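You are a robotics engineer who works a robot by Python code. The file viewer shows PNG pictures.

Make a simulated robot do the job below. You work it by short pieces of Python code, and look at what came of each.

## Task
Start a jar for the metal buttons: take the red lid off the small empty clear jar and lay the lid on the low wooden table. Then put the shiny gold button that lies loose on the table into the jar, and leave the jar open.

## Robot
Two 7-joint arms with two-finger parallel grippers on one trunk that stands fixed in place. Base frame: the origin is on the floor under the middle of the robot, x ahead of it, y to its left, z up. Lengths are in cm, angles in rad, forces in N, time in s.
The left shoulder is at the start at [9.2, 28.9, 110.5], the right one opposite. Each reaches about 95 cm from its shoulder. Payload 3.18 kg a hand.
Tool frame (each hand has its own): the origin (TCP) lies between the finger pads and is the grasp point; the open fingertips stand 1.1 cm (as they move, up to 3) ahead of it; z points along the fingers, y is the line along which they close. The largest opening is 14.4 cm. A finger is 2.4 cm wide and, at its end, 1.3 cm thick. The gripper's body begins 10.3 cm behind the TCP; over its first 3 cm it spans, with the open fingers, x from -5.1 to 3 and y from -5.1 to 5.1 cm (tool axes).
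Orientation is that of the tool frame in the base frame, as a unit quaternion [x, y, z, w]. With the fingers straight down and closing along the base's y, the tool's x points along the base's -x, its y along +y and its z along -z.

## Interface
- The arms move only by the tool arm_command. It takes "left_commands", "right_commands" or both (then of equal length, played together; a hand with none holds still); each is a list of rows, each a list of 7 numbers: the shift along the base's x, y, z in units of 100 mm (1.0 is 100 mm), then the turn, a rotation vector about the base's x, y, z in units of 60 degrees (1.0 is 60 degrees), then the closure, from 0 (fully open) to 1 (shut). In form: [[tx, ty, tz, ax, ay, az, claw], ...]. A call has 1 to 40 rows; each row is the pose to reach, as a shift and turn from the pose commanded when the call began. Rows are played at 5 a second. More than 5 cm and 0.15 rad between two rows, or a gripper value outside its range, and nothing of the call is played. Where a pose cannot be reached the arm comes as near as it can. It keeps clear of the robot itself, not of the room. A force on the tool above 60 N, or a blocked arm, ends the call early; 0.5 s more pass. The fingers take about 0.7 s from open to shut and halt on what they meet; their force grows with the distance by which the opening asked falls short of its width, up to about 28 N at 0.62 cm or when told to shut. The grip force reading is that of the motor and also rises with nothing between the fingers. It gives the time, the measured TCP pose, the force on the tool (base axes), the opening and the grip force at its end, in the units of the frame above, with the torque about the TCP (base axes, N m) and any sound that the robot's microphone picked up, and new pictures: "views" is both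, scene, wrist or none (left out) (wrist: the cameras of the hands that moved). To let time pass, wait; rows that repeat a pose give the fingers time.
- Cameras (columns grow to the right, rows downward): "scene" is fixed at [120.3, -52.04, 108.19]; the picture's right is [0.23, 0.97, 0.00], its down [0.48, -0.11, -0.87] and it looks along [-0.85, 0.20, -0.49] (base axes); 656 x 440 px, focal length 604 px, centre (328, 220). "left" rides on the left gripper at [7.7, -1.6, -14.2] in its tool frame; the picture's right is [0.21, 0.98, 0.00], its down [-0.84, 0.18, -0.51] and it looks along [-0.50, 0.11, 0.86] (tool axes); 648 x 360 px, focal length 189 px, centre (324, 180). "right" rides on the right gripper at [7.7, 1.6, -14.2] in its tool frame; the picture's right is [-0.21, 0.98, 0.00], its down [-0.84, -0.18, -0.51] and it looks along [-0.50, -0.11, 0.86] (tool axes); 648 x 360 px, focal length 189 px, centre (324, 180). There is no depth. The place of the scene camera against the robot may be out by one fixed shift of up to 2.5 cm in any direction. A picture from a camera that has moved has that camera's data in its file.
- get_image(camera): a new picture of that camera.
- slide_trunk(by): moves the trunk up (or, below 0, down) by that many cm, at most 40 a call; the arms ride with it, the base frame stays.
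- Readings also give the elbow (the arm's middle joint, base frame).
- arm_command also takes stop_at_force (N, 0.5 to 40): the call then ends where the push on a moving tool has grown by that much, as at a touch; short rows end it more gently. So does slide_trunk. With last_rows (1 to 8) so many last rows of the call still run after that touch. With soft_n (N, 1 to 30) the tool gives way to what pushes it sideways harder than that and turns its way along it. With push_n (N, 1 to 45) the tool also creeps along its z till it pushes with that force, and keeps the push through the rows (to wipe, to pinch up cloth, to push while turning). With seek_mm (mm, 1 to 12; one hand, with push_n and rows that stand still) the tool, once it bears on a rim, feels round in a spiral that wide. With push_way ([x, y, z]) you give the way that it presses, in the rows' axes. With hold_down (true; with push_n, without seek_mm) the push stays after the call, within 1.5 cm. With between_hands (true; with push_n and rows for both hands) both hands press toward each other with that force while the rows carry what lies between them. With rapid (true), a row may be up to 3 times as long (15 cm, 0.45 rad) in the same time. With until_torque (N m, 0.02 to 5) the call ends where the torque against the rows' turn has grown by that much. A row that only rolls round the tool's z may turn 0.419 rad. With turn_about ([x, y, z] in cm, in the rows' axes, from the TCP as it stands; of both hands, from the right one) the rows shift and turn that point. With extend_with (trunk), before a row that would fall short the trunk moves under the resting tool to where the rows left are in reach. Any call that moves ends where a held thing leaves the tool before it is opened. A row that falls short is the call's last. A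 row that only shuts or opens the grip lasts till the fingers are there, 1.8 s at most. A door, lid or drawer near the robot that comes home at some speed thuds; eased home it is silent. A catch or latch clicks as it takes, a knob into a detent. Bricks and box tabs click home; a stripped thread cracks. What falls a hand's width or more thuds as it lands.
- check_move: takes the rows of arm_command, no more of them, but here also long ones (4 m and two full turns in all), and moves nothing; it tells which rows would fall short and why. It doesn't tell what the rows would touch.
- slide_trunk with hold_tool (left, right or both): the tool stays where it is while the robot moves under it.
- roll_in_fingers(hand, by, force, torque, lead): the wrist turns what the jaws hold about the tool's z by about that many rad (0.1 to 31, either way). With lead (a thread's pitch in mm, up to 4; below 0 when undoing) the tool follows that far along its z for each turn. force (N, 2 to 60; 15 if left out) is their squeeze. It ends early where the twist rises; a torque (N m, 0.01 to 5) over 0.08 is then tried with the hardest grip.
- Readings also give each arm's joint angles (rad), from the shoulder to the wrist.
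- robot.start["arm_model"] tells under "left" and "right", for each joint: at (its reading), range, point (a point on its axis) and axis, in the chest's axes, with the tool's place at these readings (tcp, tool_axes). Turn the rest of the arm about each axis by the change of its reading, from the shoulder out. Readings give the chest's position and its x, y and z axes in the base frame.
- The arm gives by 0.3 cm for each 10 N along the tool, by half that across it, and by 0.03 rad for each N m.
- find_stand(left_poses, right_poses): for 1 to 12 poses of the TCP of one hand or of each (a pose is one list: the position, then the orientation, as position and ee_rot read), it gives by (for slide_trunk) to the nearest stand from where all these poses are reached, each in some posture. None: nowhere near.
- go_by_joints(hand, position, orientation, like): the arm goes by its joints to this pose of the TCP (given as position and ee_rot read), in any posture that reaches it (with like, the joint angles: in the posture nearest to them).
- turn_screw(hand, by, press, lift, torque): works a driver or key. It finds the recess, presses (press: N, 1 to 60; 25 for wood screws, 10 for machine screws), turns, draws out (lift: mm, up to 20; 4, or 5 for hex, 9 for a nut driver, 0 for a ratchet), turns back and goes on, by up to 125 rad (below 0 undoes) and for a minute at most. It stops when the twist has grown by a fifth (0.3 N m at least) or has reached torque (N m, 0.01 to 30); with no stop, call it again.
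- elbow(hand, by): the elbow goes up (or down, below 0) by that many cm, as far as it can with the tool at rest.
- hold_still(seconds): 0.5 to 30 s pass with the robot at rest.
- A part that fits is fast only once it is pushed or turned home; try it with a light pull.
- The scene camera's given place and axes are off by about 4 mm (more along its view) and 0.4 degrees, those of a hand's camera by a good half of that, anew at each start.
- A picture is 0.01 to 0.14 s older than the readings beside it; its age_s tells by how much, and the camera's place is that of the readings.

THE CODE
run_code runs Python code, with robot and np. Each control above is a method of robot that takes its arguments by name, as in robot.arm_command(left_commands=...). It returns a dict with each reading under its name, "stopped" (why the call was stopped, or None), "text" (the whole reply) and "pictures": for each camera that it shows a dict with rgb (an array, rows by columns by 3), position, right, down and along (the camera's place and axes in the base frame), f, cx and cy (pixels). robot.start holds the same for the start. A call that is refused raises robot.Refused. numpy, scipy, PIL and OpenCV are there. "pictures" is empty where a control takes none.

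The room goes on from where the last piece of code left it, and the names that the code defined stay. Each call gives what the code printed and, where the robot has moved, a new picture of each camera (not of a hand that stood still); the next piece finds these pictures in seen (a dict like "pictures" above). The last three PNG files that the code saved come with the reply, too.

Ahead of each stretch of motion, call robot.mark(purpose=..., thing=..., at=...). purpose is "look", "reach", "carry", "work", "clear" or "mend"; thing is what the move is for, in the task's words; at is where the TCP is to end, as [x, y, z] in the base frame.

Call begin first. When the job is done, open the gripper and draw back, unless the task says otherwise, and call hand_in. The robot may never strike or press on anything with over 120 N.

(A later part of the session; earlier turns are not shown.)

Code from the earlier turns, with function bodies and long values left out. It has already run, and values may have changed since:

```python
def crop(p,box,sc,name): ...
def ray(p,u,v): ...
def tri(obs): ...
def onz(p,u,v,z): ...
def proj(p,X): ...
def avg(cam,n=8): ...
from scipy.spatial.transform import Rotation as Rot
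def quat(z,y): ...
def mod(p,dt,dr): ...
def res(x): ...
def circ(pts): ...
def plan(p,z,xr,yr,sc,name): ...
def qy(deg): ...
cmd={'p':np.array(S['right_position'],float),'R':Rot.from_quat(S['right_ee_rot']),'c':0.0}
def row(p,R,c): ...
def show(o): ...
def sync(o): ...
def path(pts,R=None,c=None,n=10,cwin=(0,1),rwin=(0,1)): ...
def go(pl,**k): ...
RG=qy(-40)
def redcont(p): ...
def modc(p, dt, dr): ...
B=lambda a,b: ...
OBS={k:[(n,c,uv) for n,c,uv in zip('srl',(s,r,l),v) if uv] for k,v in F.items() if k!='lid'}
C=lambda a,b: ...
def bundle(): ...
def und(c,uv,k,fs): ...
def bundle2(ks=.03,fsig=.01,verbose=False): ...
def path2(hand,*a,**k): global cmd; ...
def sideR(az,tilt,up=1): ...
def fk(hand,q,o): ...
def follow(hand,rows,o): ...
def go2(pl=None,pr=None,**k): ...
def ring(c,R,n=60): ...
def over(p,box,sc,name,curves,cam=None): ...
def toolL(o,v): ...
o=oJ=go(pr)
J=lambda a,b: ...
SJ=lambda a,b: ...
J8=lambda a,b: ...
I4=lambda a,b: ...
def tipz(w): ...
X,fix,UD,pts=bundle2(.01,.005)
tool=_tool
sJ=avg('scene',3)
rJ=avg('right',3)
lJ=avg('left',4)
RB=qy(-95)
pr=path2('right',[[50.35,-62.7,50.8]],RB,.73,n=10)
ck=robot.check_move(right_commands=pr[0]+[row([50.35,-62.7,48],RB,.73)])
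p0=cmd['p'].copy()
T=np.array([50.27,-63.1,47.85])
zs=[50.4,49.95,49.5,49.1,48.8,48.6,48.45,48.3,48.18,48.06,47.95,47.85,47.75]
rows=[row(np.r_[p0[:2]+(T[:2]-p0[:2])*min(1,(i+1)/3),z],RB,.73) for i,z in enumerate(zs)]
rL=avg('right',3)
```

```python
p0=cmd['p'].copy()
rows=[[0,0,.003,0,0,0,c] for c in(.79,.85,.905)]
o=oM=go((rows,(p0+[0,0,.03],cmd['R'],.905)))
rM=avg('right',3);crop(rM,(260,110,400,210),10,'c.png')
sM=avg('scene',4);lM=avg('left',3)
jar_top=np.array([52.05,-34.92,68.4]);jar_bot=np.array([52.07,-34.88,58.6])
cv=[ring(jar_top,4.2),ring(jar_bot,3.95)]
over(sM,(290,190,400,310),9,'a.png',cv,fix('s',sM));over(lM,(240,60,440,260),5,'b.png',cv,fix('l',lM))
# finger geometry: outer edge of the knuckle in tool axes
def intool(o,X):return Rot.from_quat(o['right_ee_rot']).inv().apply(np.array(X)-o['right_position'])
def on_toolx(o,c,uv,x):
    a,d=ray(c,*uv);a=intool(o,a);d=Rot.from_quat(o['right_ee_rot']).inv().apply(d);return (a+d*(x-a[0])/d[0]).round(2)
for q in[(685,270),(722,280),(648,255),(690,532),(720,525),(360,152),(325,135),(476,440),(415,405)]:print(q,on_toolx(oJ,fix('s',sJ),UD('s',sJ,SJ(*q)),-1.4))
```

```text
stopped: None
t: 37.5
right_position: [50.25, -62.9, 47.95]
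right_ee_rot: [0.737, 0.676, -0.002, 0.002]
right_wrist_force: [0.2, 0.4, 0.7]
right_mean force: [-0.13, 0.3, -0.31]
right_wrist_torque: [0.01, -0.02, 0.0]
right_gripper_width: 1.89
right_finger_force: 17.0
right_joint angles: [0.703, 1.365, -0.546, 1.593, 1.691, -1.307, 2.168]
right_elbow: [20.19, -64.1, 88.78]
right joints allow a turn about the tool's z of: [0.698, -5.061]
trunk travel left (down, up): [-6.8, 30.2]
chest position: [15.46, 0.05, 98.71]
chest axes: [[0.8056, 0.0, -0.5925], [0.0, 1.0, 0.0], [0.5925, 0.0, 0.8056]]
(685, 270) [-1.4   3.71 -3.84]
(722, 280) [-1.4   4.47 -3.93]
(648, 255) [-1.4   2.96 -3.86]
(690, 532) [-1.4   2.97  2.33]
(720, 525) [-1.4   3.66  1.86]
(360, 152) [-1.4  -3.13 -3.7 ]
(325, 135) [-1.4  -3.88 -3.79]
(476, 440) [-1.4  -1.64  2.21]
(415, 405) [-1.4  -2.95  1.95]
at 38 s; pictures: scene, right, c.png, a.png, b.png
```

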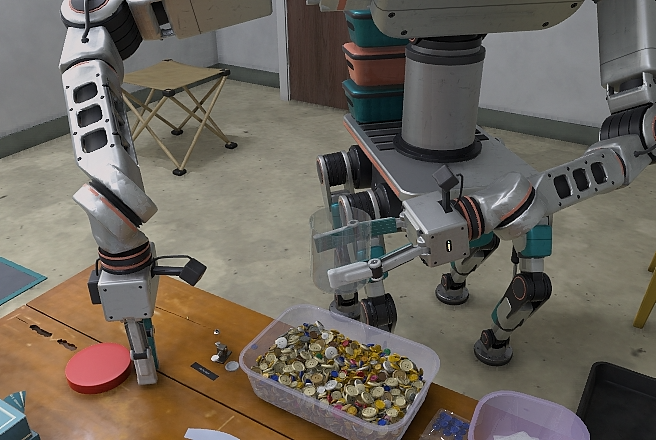

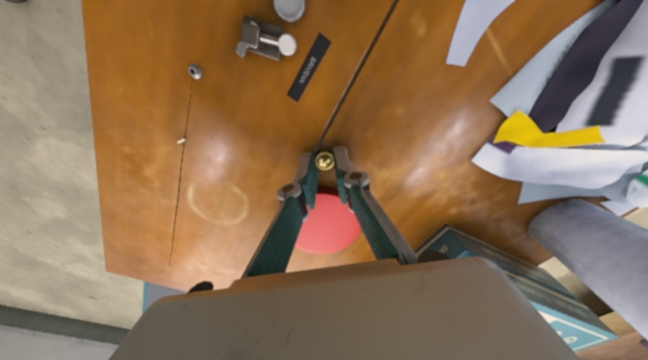

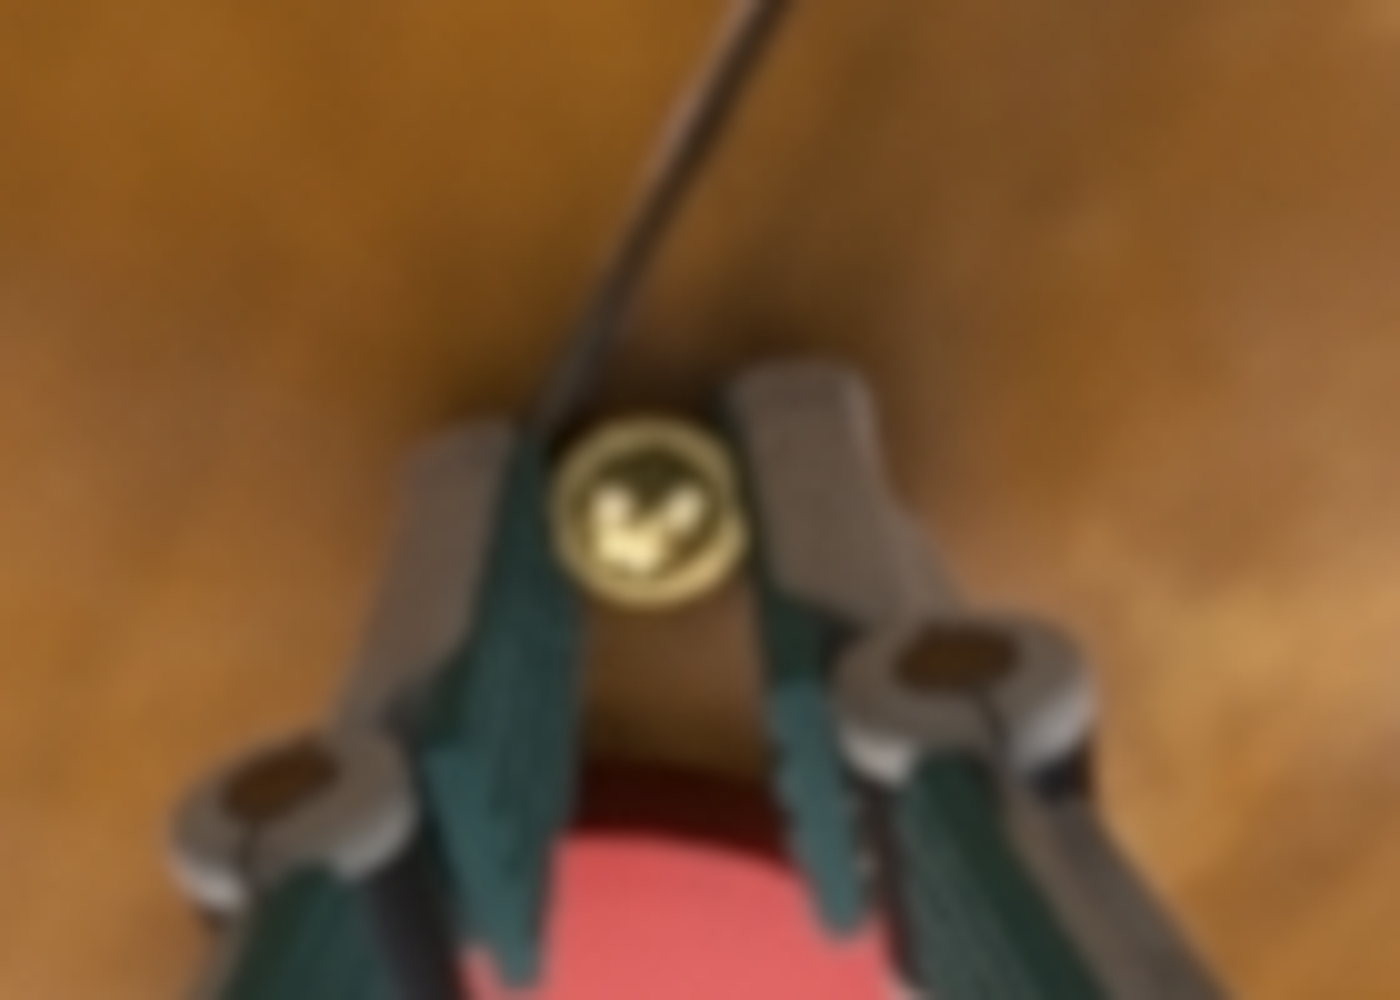

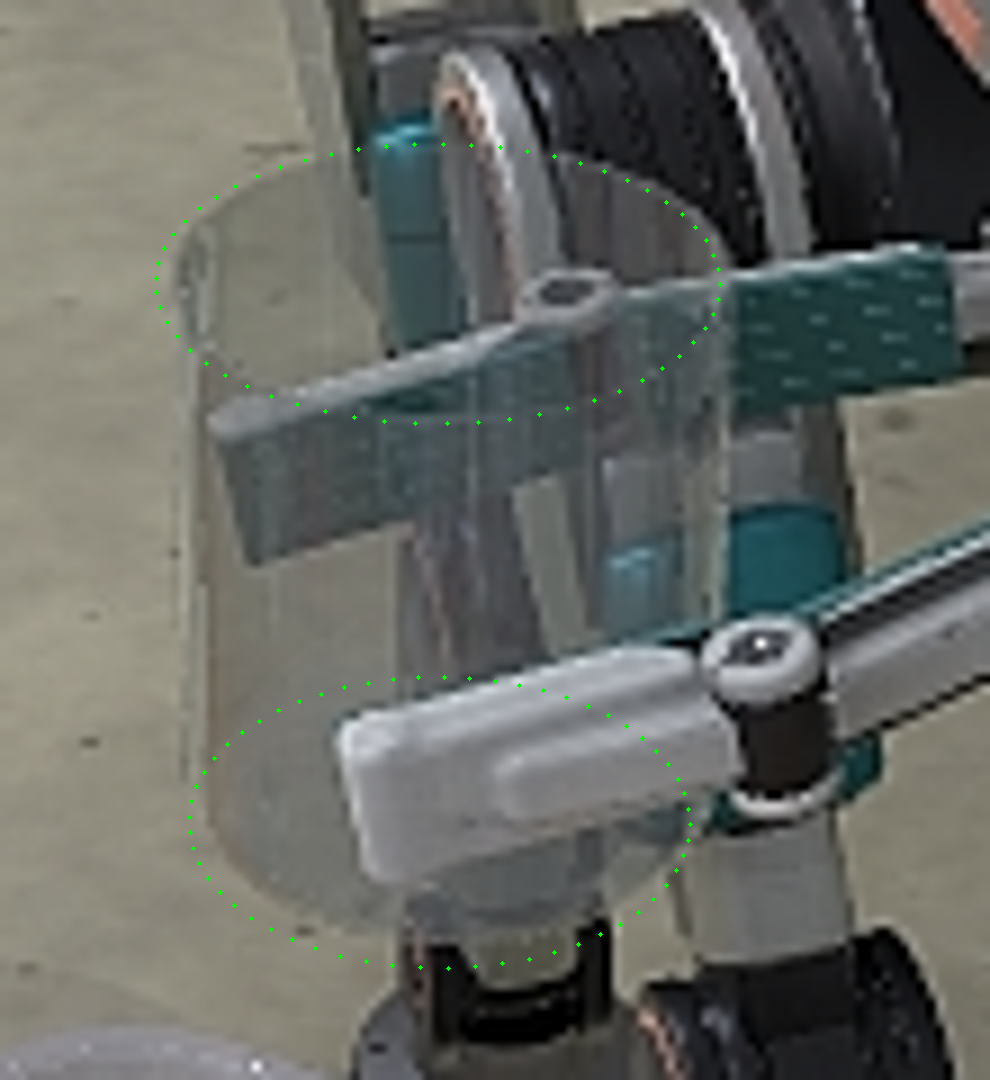

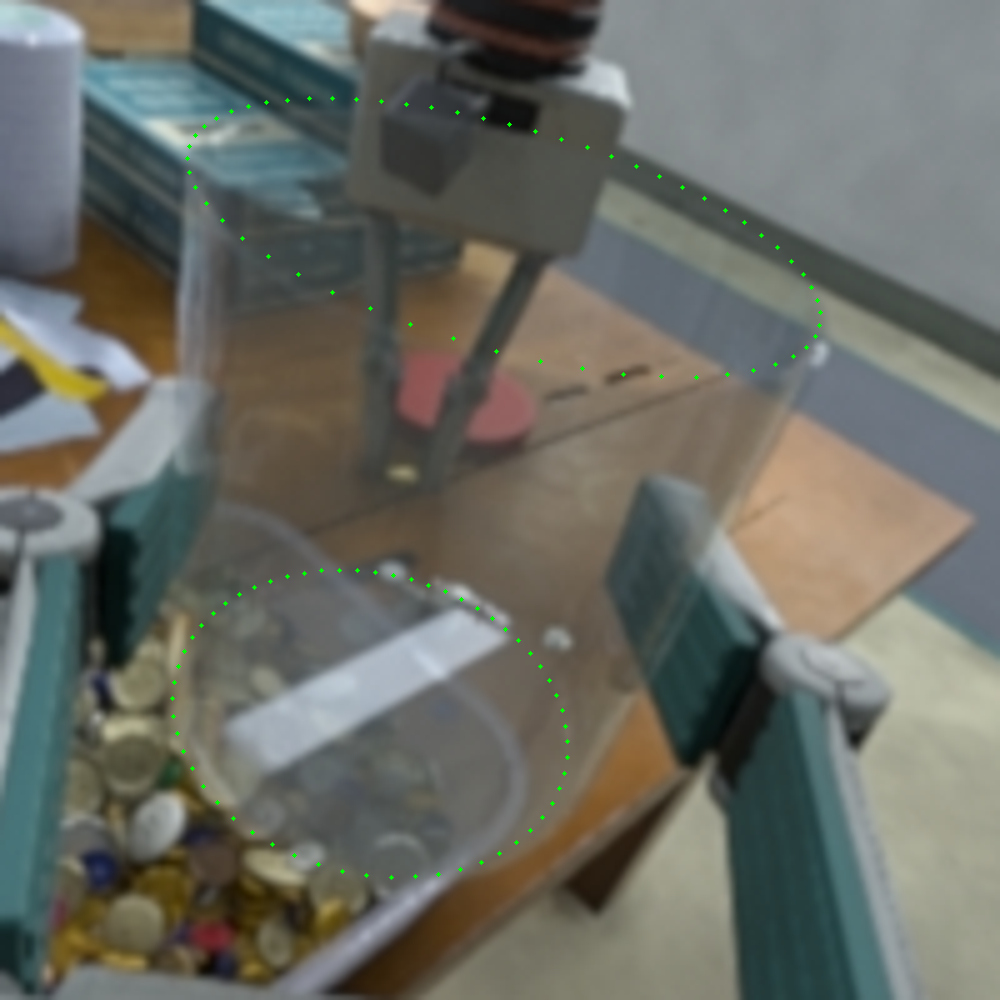

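```python
E=np.array([52.05,-34.88,66.8])
pr=path2('right',[[50.3,-62.3,54],[51,-53,70],[51.7,-42,74.8],[52.05,-35.3,74],[52.05,-34.88,71.5],E],RG,None,n=21,rwin=(.1,.7))
ck=robot.check_move(right_commands=pr[0]+[row(E-[0,0,4],RG,.9)]);print(ck['text'])
if 'every row' in ck['text']:
    robot.mark(purpose='carry',thing='gold button',at=[52.05,-34.88,63])
    o=oN=go(pr)
    sN=avg('scene',4);lN=avg('left',3);rN=avg('right',3)
    crop(sN,(290,160,400,310),7,'a.png');crop(lN,(240,0,460,260),4,'b.png');crop(rN,(250,90,400,240),7,'c.png')
```

```text
every row is in reach
stopped: None
t: 42.1
right_position: [52.07, -35.04, 66.88]
right_ee_rot: [0.341, 0.94, 0.003, -0.004]
right_wrist_force: [-0.3, 0.0, -0.4]
right_wrist_torque: [0.0, 0.06, -0.02]
right_gripper_width: 1.85
right_finger_force: 16.5
right_joint angles: [1.353, 1.103, -0.759, 2.243, 2.122, -2.251, 2.47]
right_elbow: [31.03, -60.08, 85.47]
right joints allow a turn about the tool's z of: [0.524, -5.76]
trunk travel left (down, up): [-6.8, 30.2]
chest position: [15.48, 0.04, 98.71]
chest axes: [[0.8056, 0.0001, -0.5924], [0.0, 1.0, 0.0001], [0.5924, -0.0001, 0.8056]]
at 42 s; pictures: scene, right, a.png, b.png, c.png
```

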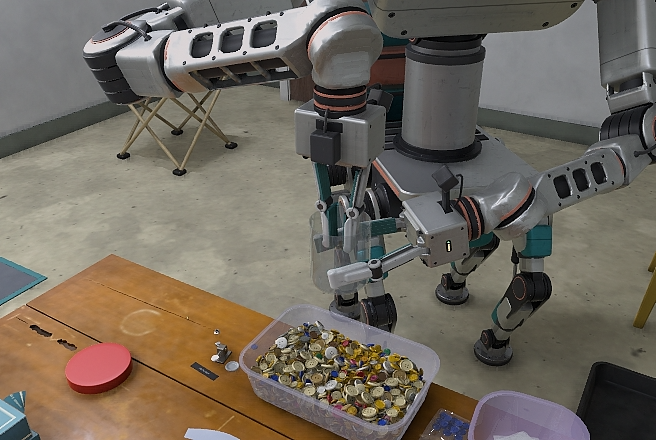

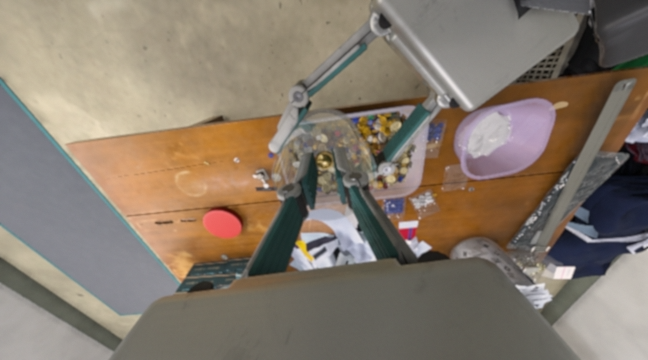

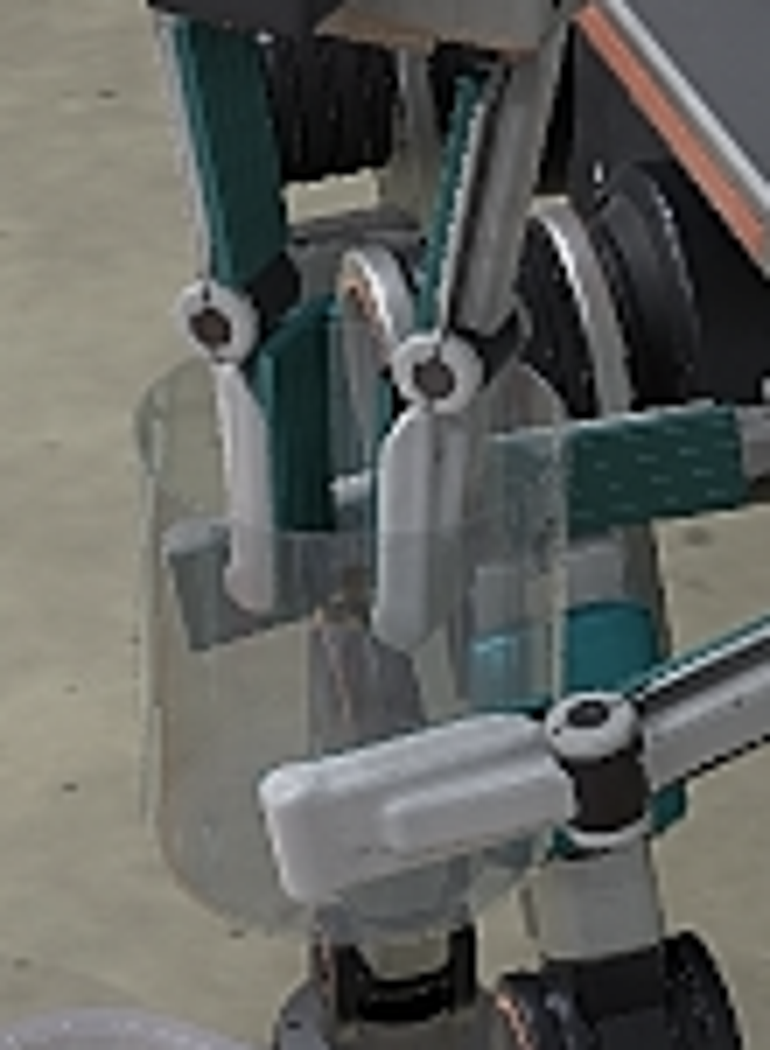

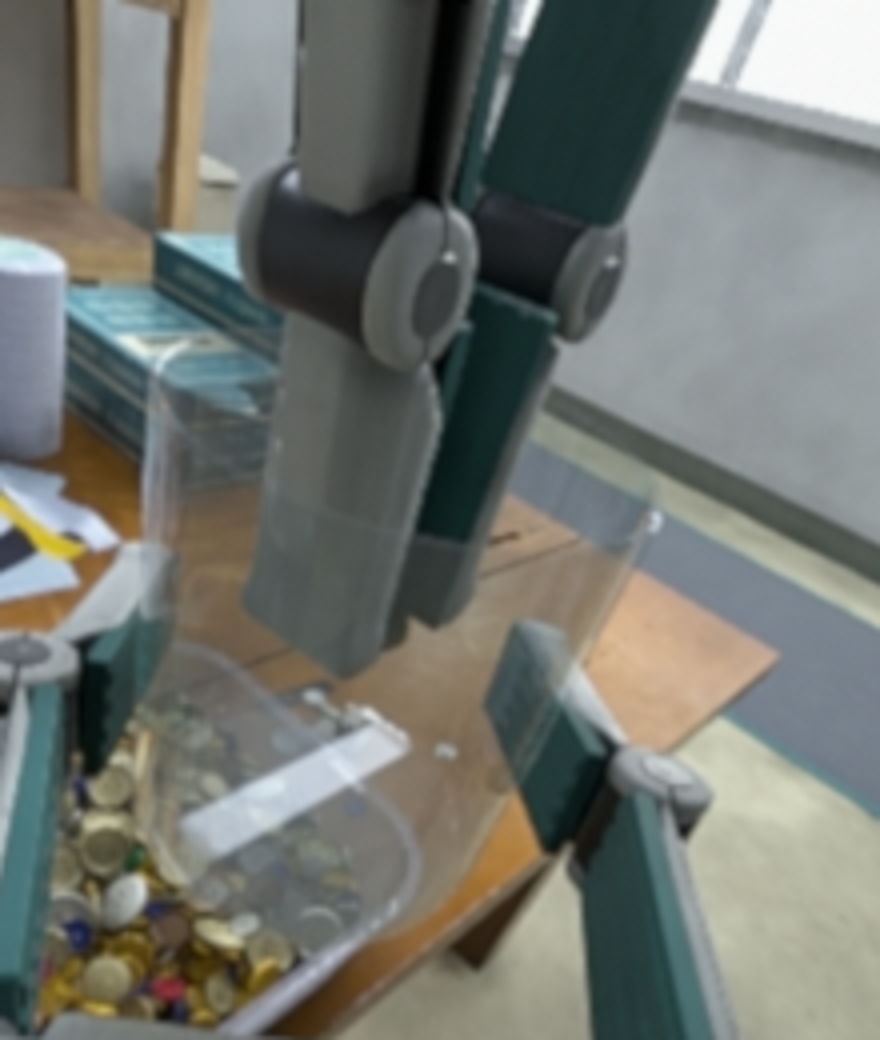

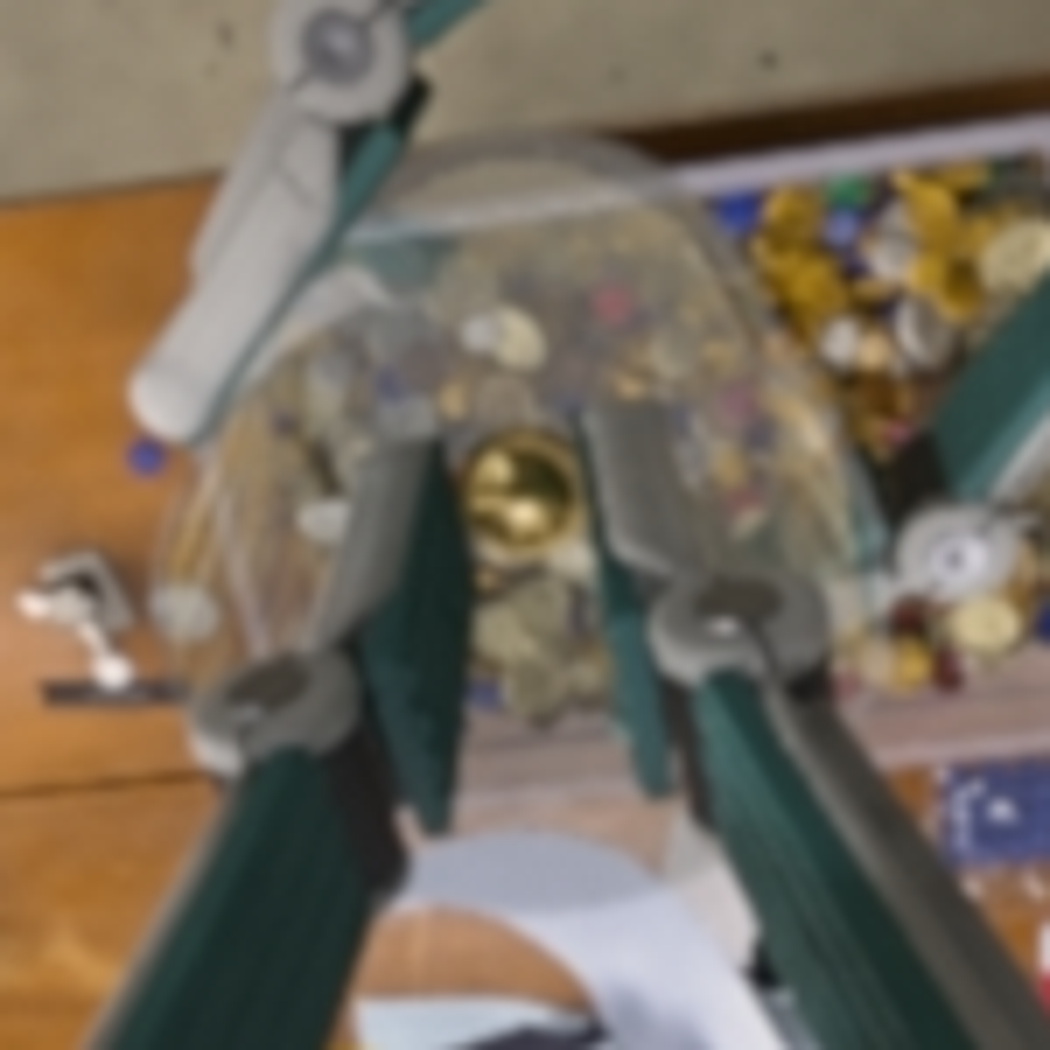

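```python
N7=lambda a,b:(250+a/7,90+b/7)
c=fix('r',rN)
print('rim',circ([onz(c,*UD('r',rN,N7(*q)),68.3) for q in[(155,590),(175,500),(530,912),(680,882),(440,903),(888,590),(860,465)]]))
for q in[(190,720),(360,690),(265,690),(650,630),(830,610),(738,600)]:print(q,on_toolx(oN,c,UD('r',rN,N7(*q)),1.4))
print('axis at rim',tool(oN,[0,0,-1.4]),'knuckle',tool(oN,[0,0,-3.4]))
kn=[tool(oN,[a,b,-3.4]) for a in(-1.45,1.45) for b in(-3.15,3.15)]
cv=[ring([52.05,-34.88,68.3],4.1),kn]
over(rN,(250,90,400,240),7,'a.png',cv,c);over(lN,(240,0,460,260),4,'b.png',cv,fix('l',lN))
```

```text
rim (array([ 52.08, -35.06]), np.float64(4.13), np.float64(0.01))
(190, 720) [ 1.4  -2.85 -4.22]
(360, 690) [ 1.4  -1.22 -4.22]
(265, 690) [ 1.4  -2.18 -3.92]
(650, 630) [ 1.4   1.46 -4.07]
(830, 610) [ 1.4   3.02 -4.27]
(738, 600) [ 1.4   2.28 -3.83]
axis at rim [ 52.07766432 -35.0517163   68.27992999] knuckle [ 52.08861335 -35.06845387  70.27982998]
at 42 s; pictures: a.png, b.png
```

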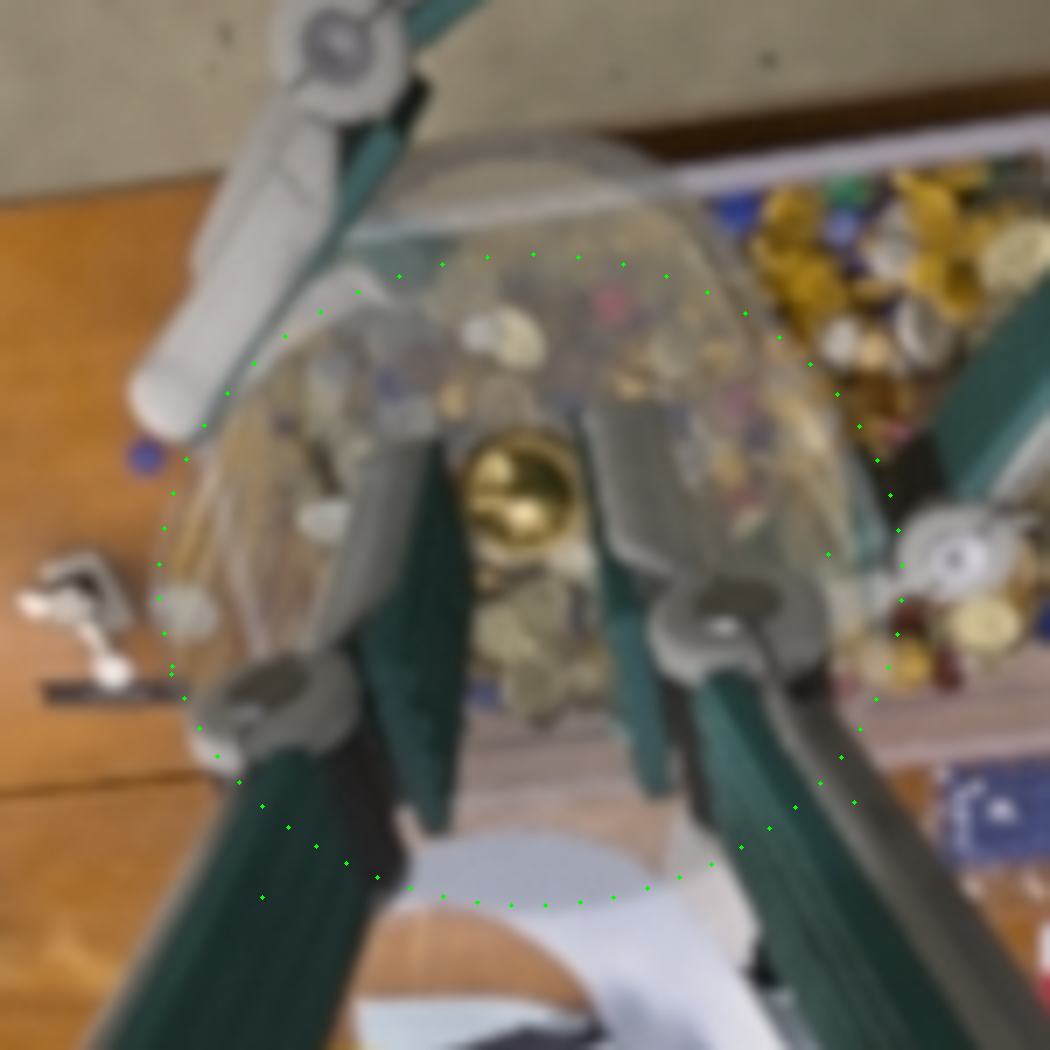

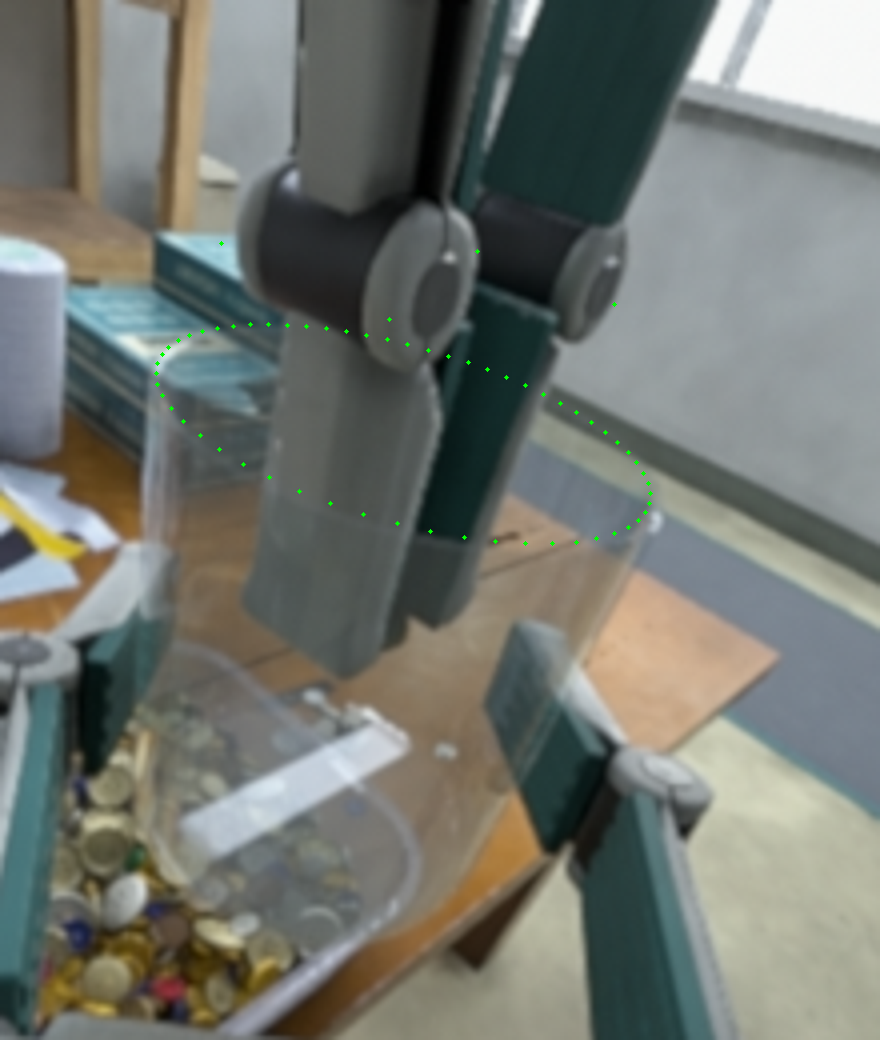

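```python
E2=E-[0,0,4.2]
o=oO=go(path2('right',[E2],n=9),stop_at_force=3)
if not o['stopped']:
    robot.mark(purpose='clear',thing='gold button',at=[52.05,-34.88,73])
    o=oP=go(([[0,0,0,0,0,0,.828]],(E2,RG,.828)))
sP=avg('scene',2);lP=avg('left',2);rP=avg('right',2)
crop(sP,(290,160,400,310),7,'a.png');crop(lP,(240,0,460,260),4,'b.png');crop(rP,(250,90,400,240),7,'c.png')
```

```text
stopped: None
t: 44.5
right_position: [52.02, -34.94, 62.63]
right_ee_rot: [0.341, 0.94, 0.002, -0.004]
right_wrist_force: [-0.5, -0.9, 0.4]
right_wrist_torque: [0.02, 0.04, 0.0]
right_gripper_width: 1.85
right_finger_force: 16.6
right_joint angles: [1.236, 1.077, -0.745, 2.213, 1.963, -2.169, 2.379]
right_elbow: [29.62, -59.97, 83.03]
right joints allow a turn about the tool's z of: [0.698, -5.76]
trunk travel left (down, up): [-6.8, 30.2]
chest position: [15.46, 0.05, 98.72]
chest axes: [[0.8059, 0.0, -0.5921], [0.0, 1.0, 0.0], [0.5921, 0.0, 0.8059]]
stopped: None
t: 45.6
right_position: [52.03, -34.94, 62.62]
right_ee_rot: [0.341, 0.94, 0.002, -0.004]
right_wrist_force: [-0.5, 0.1, 1.0]
right_mean force: [0.06, 0.2, -0.02]
right_wrist_torque: [0.04, -0.02, -0.02]
right_gripper_width: 2.47
right_finger_force: 0.0
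right_joint angles: [1.234, 1.077, -0.745, 2.213, 1.963, -2.168, 2.379]
right_elbow: [29.62, -59.97, 83.03]
right joints allow a turn about the tool's z of: [0.698, -5.76]
trunk travel left (down, up): [-6.8, 30.2]
chest position: [15.45, 0.05, 98.72]
chest axes: [[0.8059, 0.0, -0.592], [0.0, 1.0, 0.0], [0.592, 0.0, 0.8059]]
at 46 s; pictures: scene, right, a.png, b.png, c.png
```

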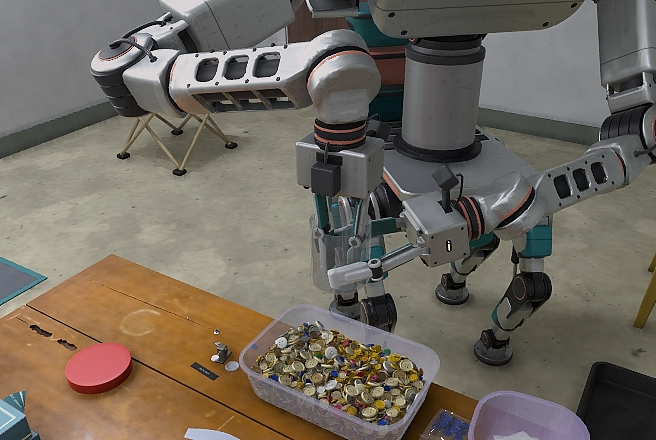

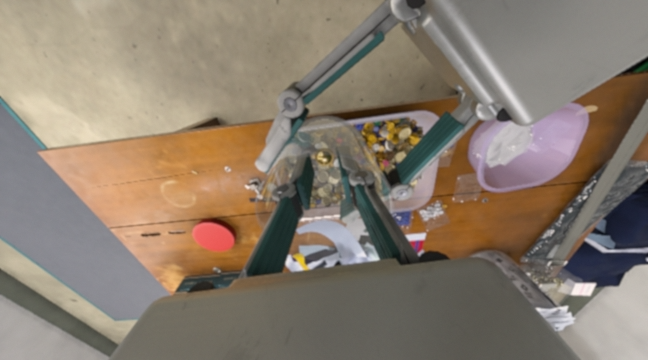

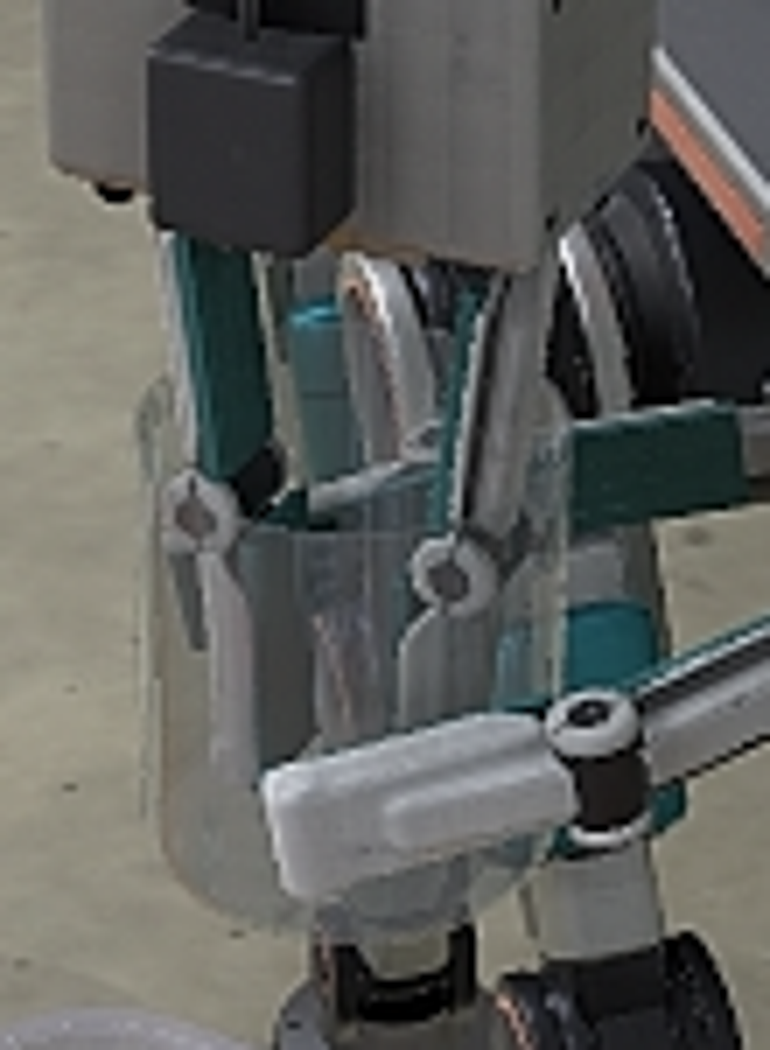

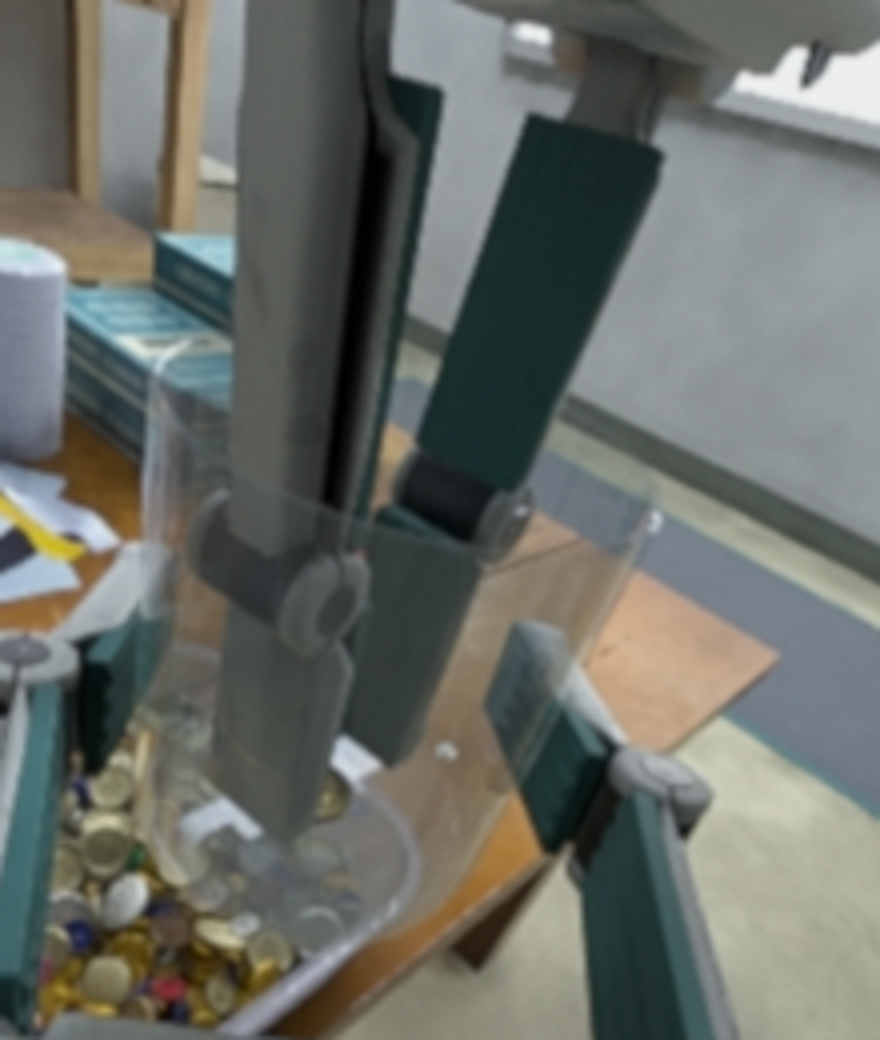

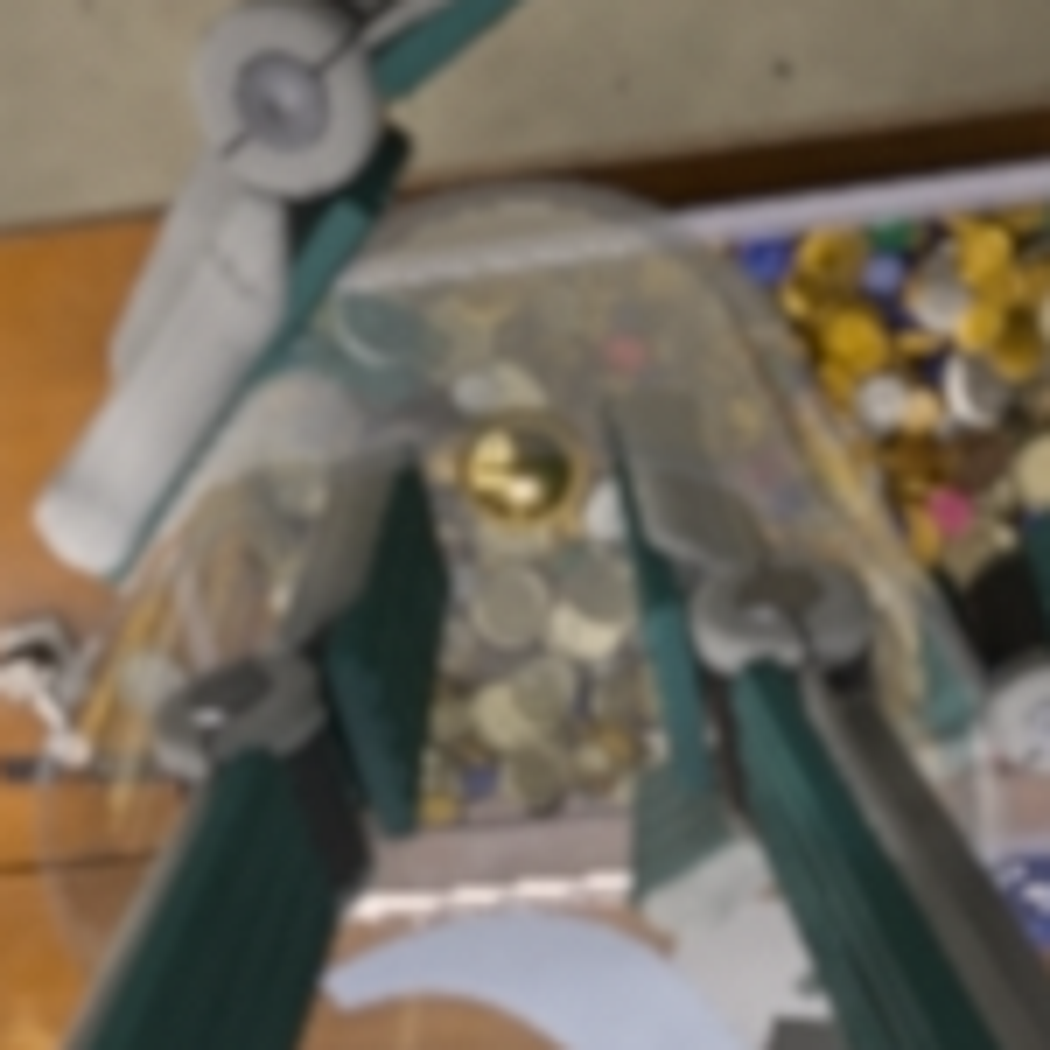

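```python
xy=np.array([52.06,-34.9])
seq=[(63.1,.828),(64.2,.828),(65.7,.828),(67.5,.828),(69.4,.828),(71.2,.828),(72.4,.828),(72.9,.68),(73.0,.48)]
rows=[row(np.r_[xy,z],RG,c) for z,c in seq]
o=go((rows,(np.r_[xy,73.0],RG,.48)))
if not o['stopped']:
    robot.mark(purpose='reach',thing='small clear jar',at=[52.06,-34.9,68.9])
    seq=[(72.9,.3),(72.6,.24),(72.1,.24),(71.3,.24),(70.3,.24),(69.4,.24),(68.9,.26),(68.9,.34),(68.9,.41),(68.9,.48)]
    rows=[row(np.r_[xy,z],RG,c) for z,c in seq]
    o=oQ=go((rows,(np.r_[xy,68.9],RG,.48)))
    print(o['left_wrist_force'],o['left_gripper_width'])
sQ=avg('scene',2);lQ=avg('left',2);rQ=avg('right',2)
crop(sQ,(280,160,410,310),7,'a.png');crop(lQ,(220,0,460,260),4,'b.png');crop(rQ,(240,90,420,240),6,'c.png')
```

```text
stopped: None
t: 47.7
right_position: [52.04, -35.03, 73.02]
right_ee_rot: [0.342, 0.94, 0.003, -0.001]
right_wrist_force: [-0.1, -1.3, -0.5]
right_wrist_torque: [-0.03, 0.03, 0.02]
right_gripper_width: 7.5
right_finger_force: 0.1
right_joint angles: [1.585, 1.143, -0.833, 2.262, 2.347, -2.337, 2.578]
right_elbow: [32.23, -61.14, 89.35]
right joints allow a turn about the tool's z of: [0.524, -5.934]
trunk travel left (down, up): [-6.8, 30.2]
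chest position: [15.48, 0.05, 98.68]
chest axes: [[0.8049, 0.0, -0.5934], [0.0, 1.0, 0.0], [0.5934, 0.0, 0.8049]]
stopped: None
t: 51.3
right_position: [52.07, -34.93, 68.79]
right_ee_rot: [0.342, 0.94, 0.003, -0.002]
right_wrist_force: [0.3, 2.4, -0.6]
right_mean force: [0.21, 0.41, -0.07]
right_wrist_torque: [-0.08, 0.02, -0.01]
right_gripper_width: 8.32
right_finger_force: 27.5
right_joint angles: [1.419, 1.122, -0.773, 2.255, 2.194, -2.276, 2.501]
right_elbow: [31.05, -60.95, 86.58]
right joints allow a turn about the tool's z of: [0.524, -5.76]
trunk travel left (down, up): [-6.8, 30.2]
chest position: [15.47, 0.05, 98.7]
chest axes: [[0.8055, 0.0, -0.5926], [0.0, 1.0, 0.0], [0.5926, 0.0, 0.8055]]
[0.8, -1.7, 0.0] 7.92
at 51 s; pictures: scene, right, a.png, b.png, c.png
```

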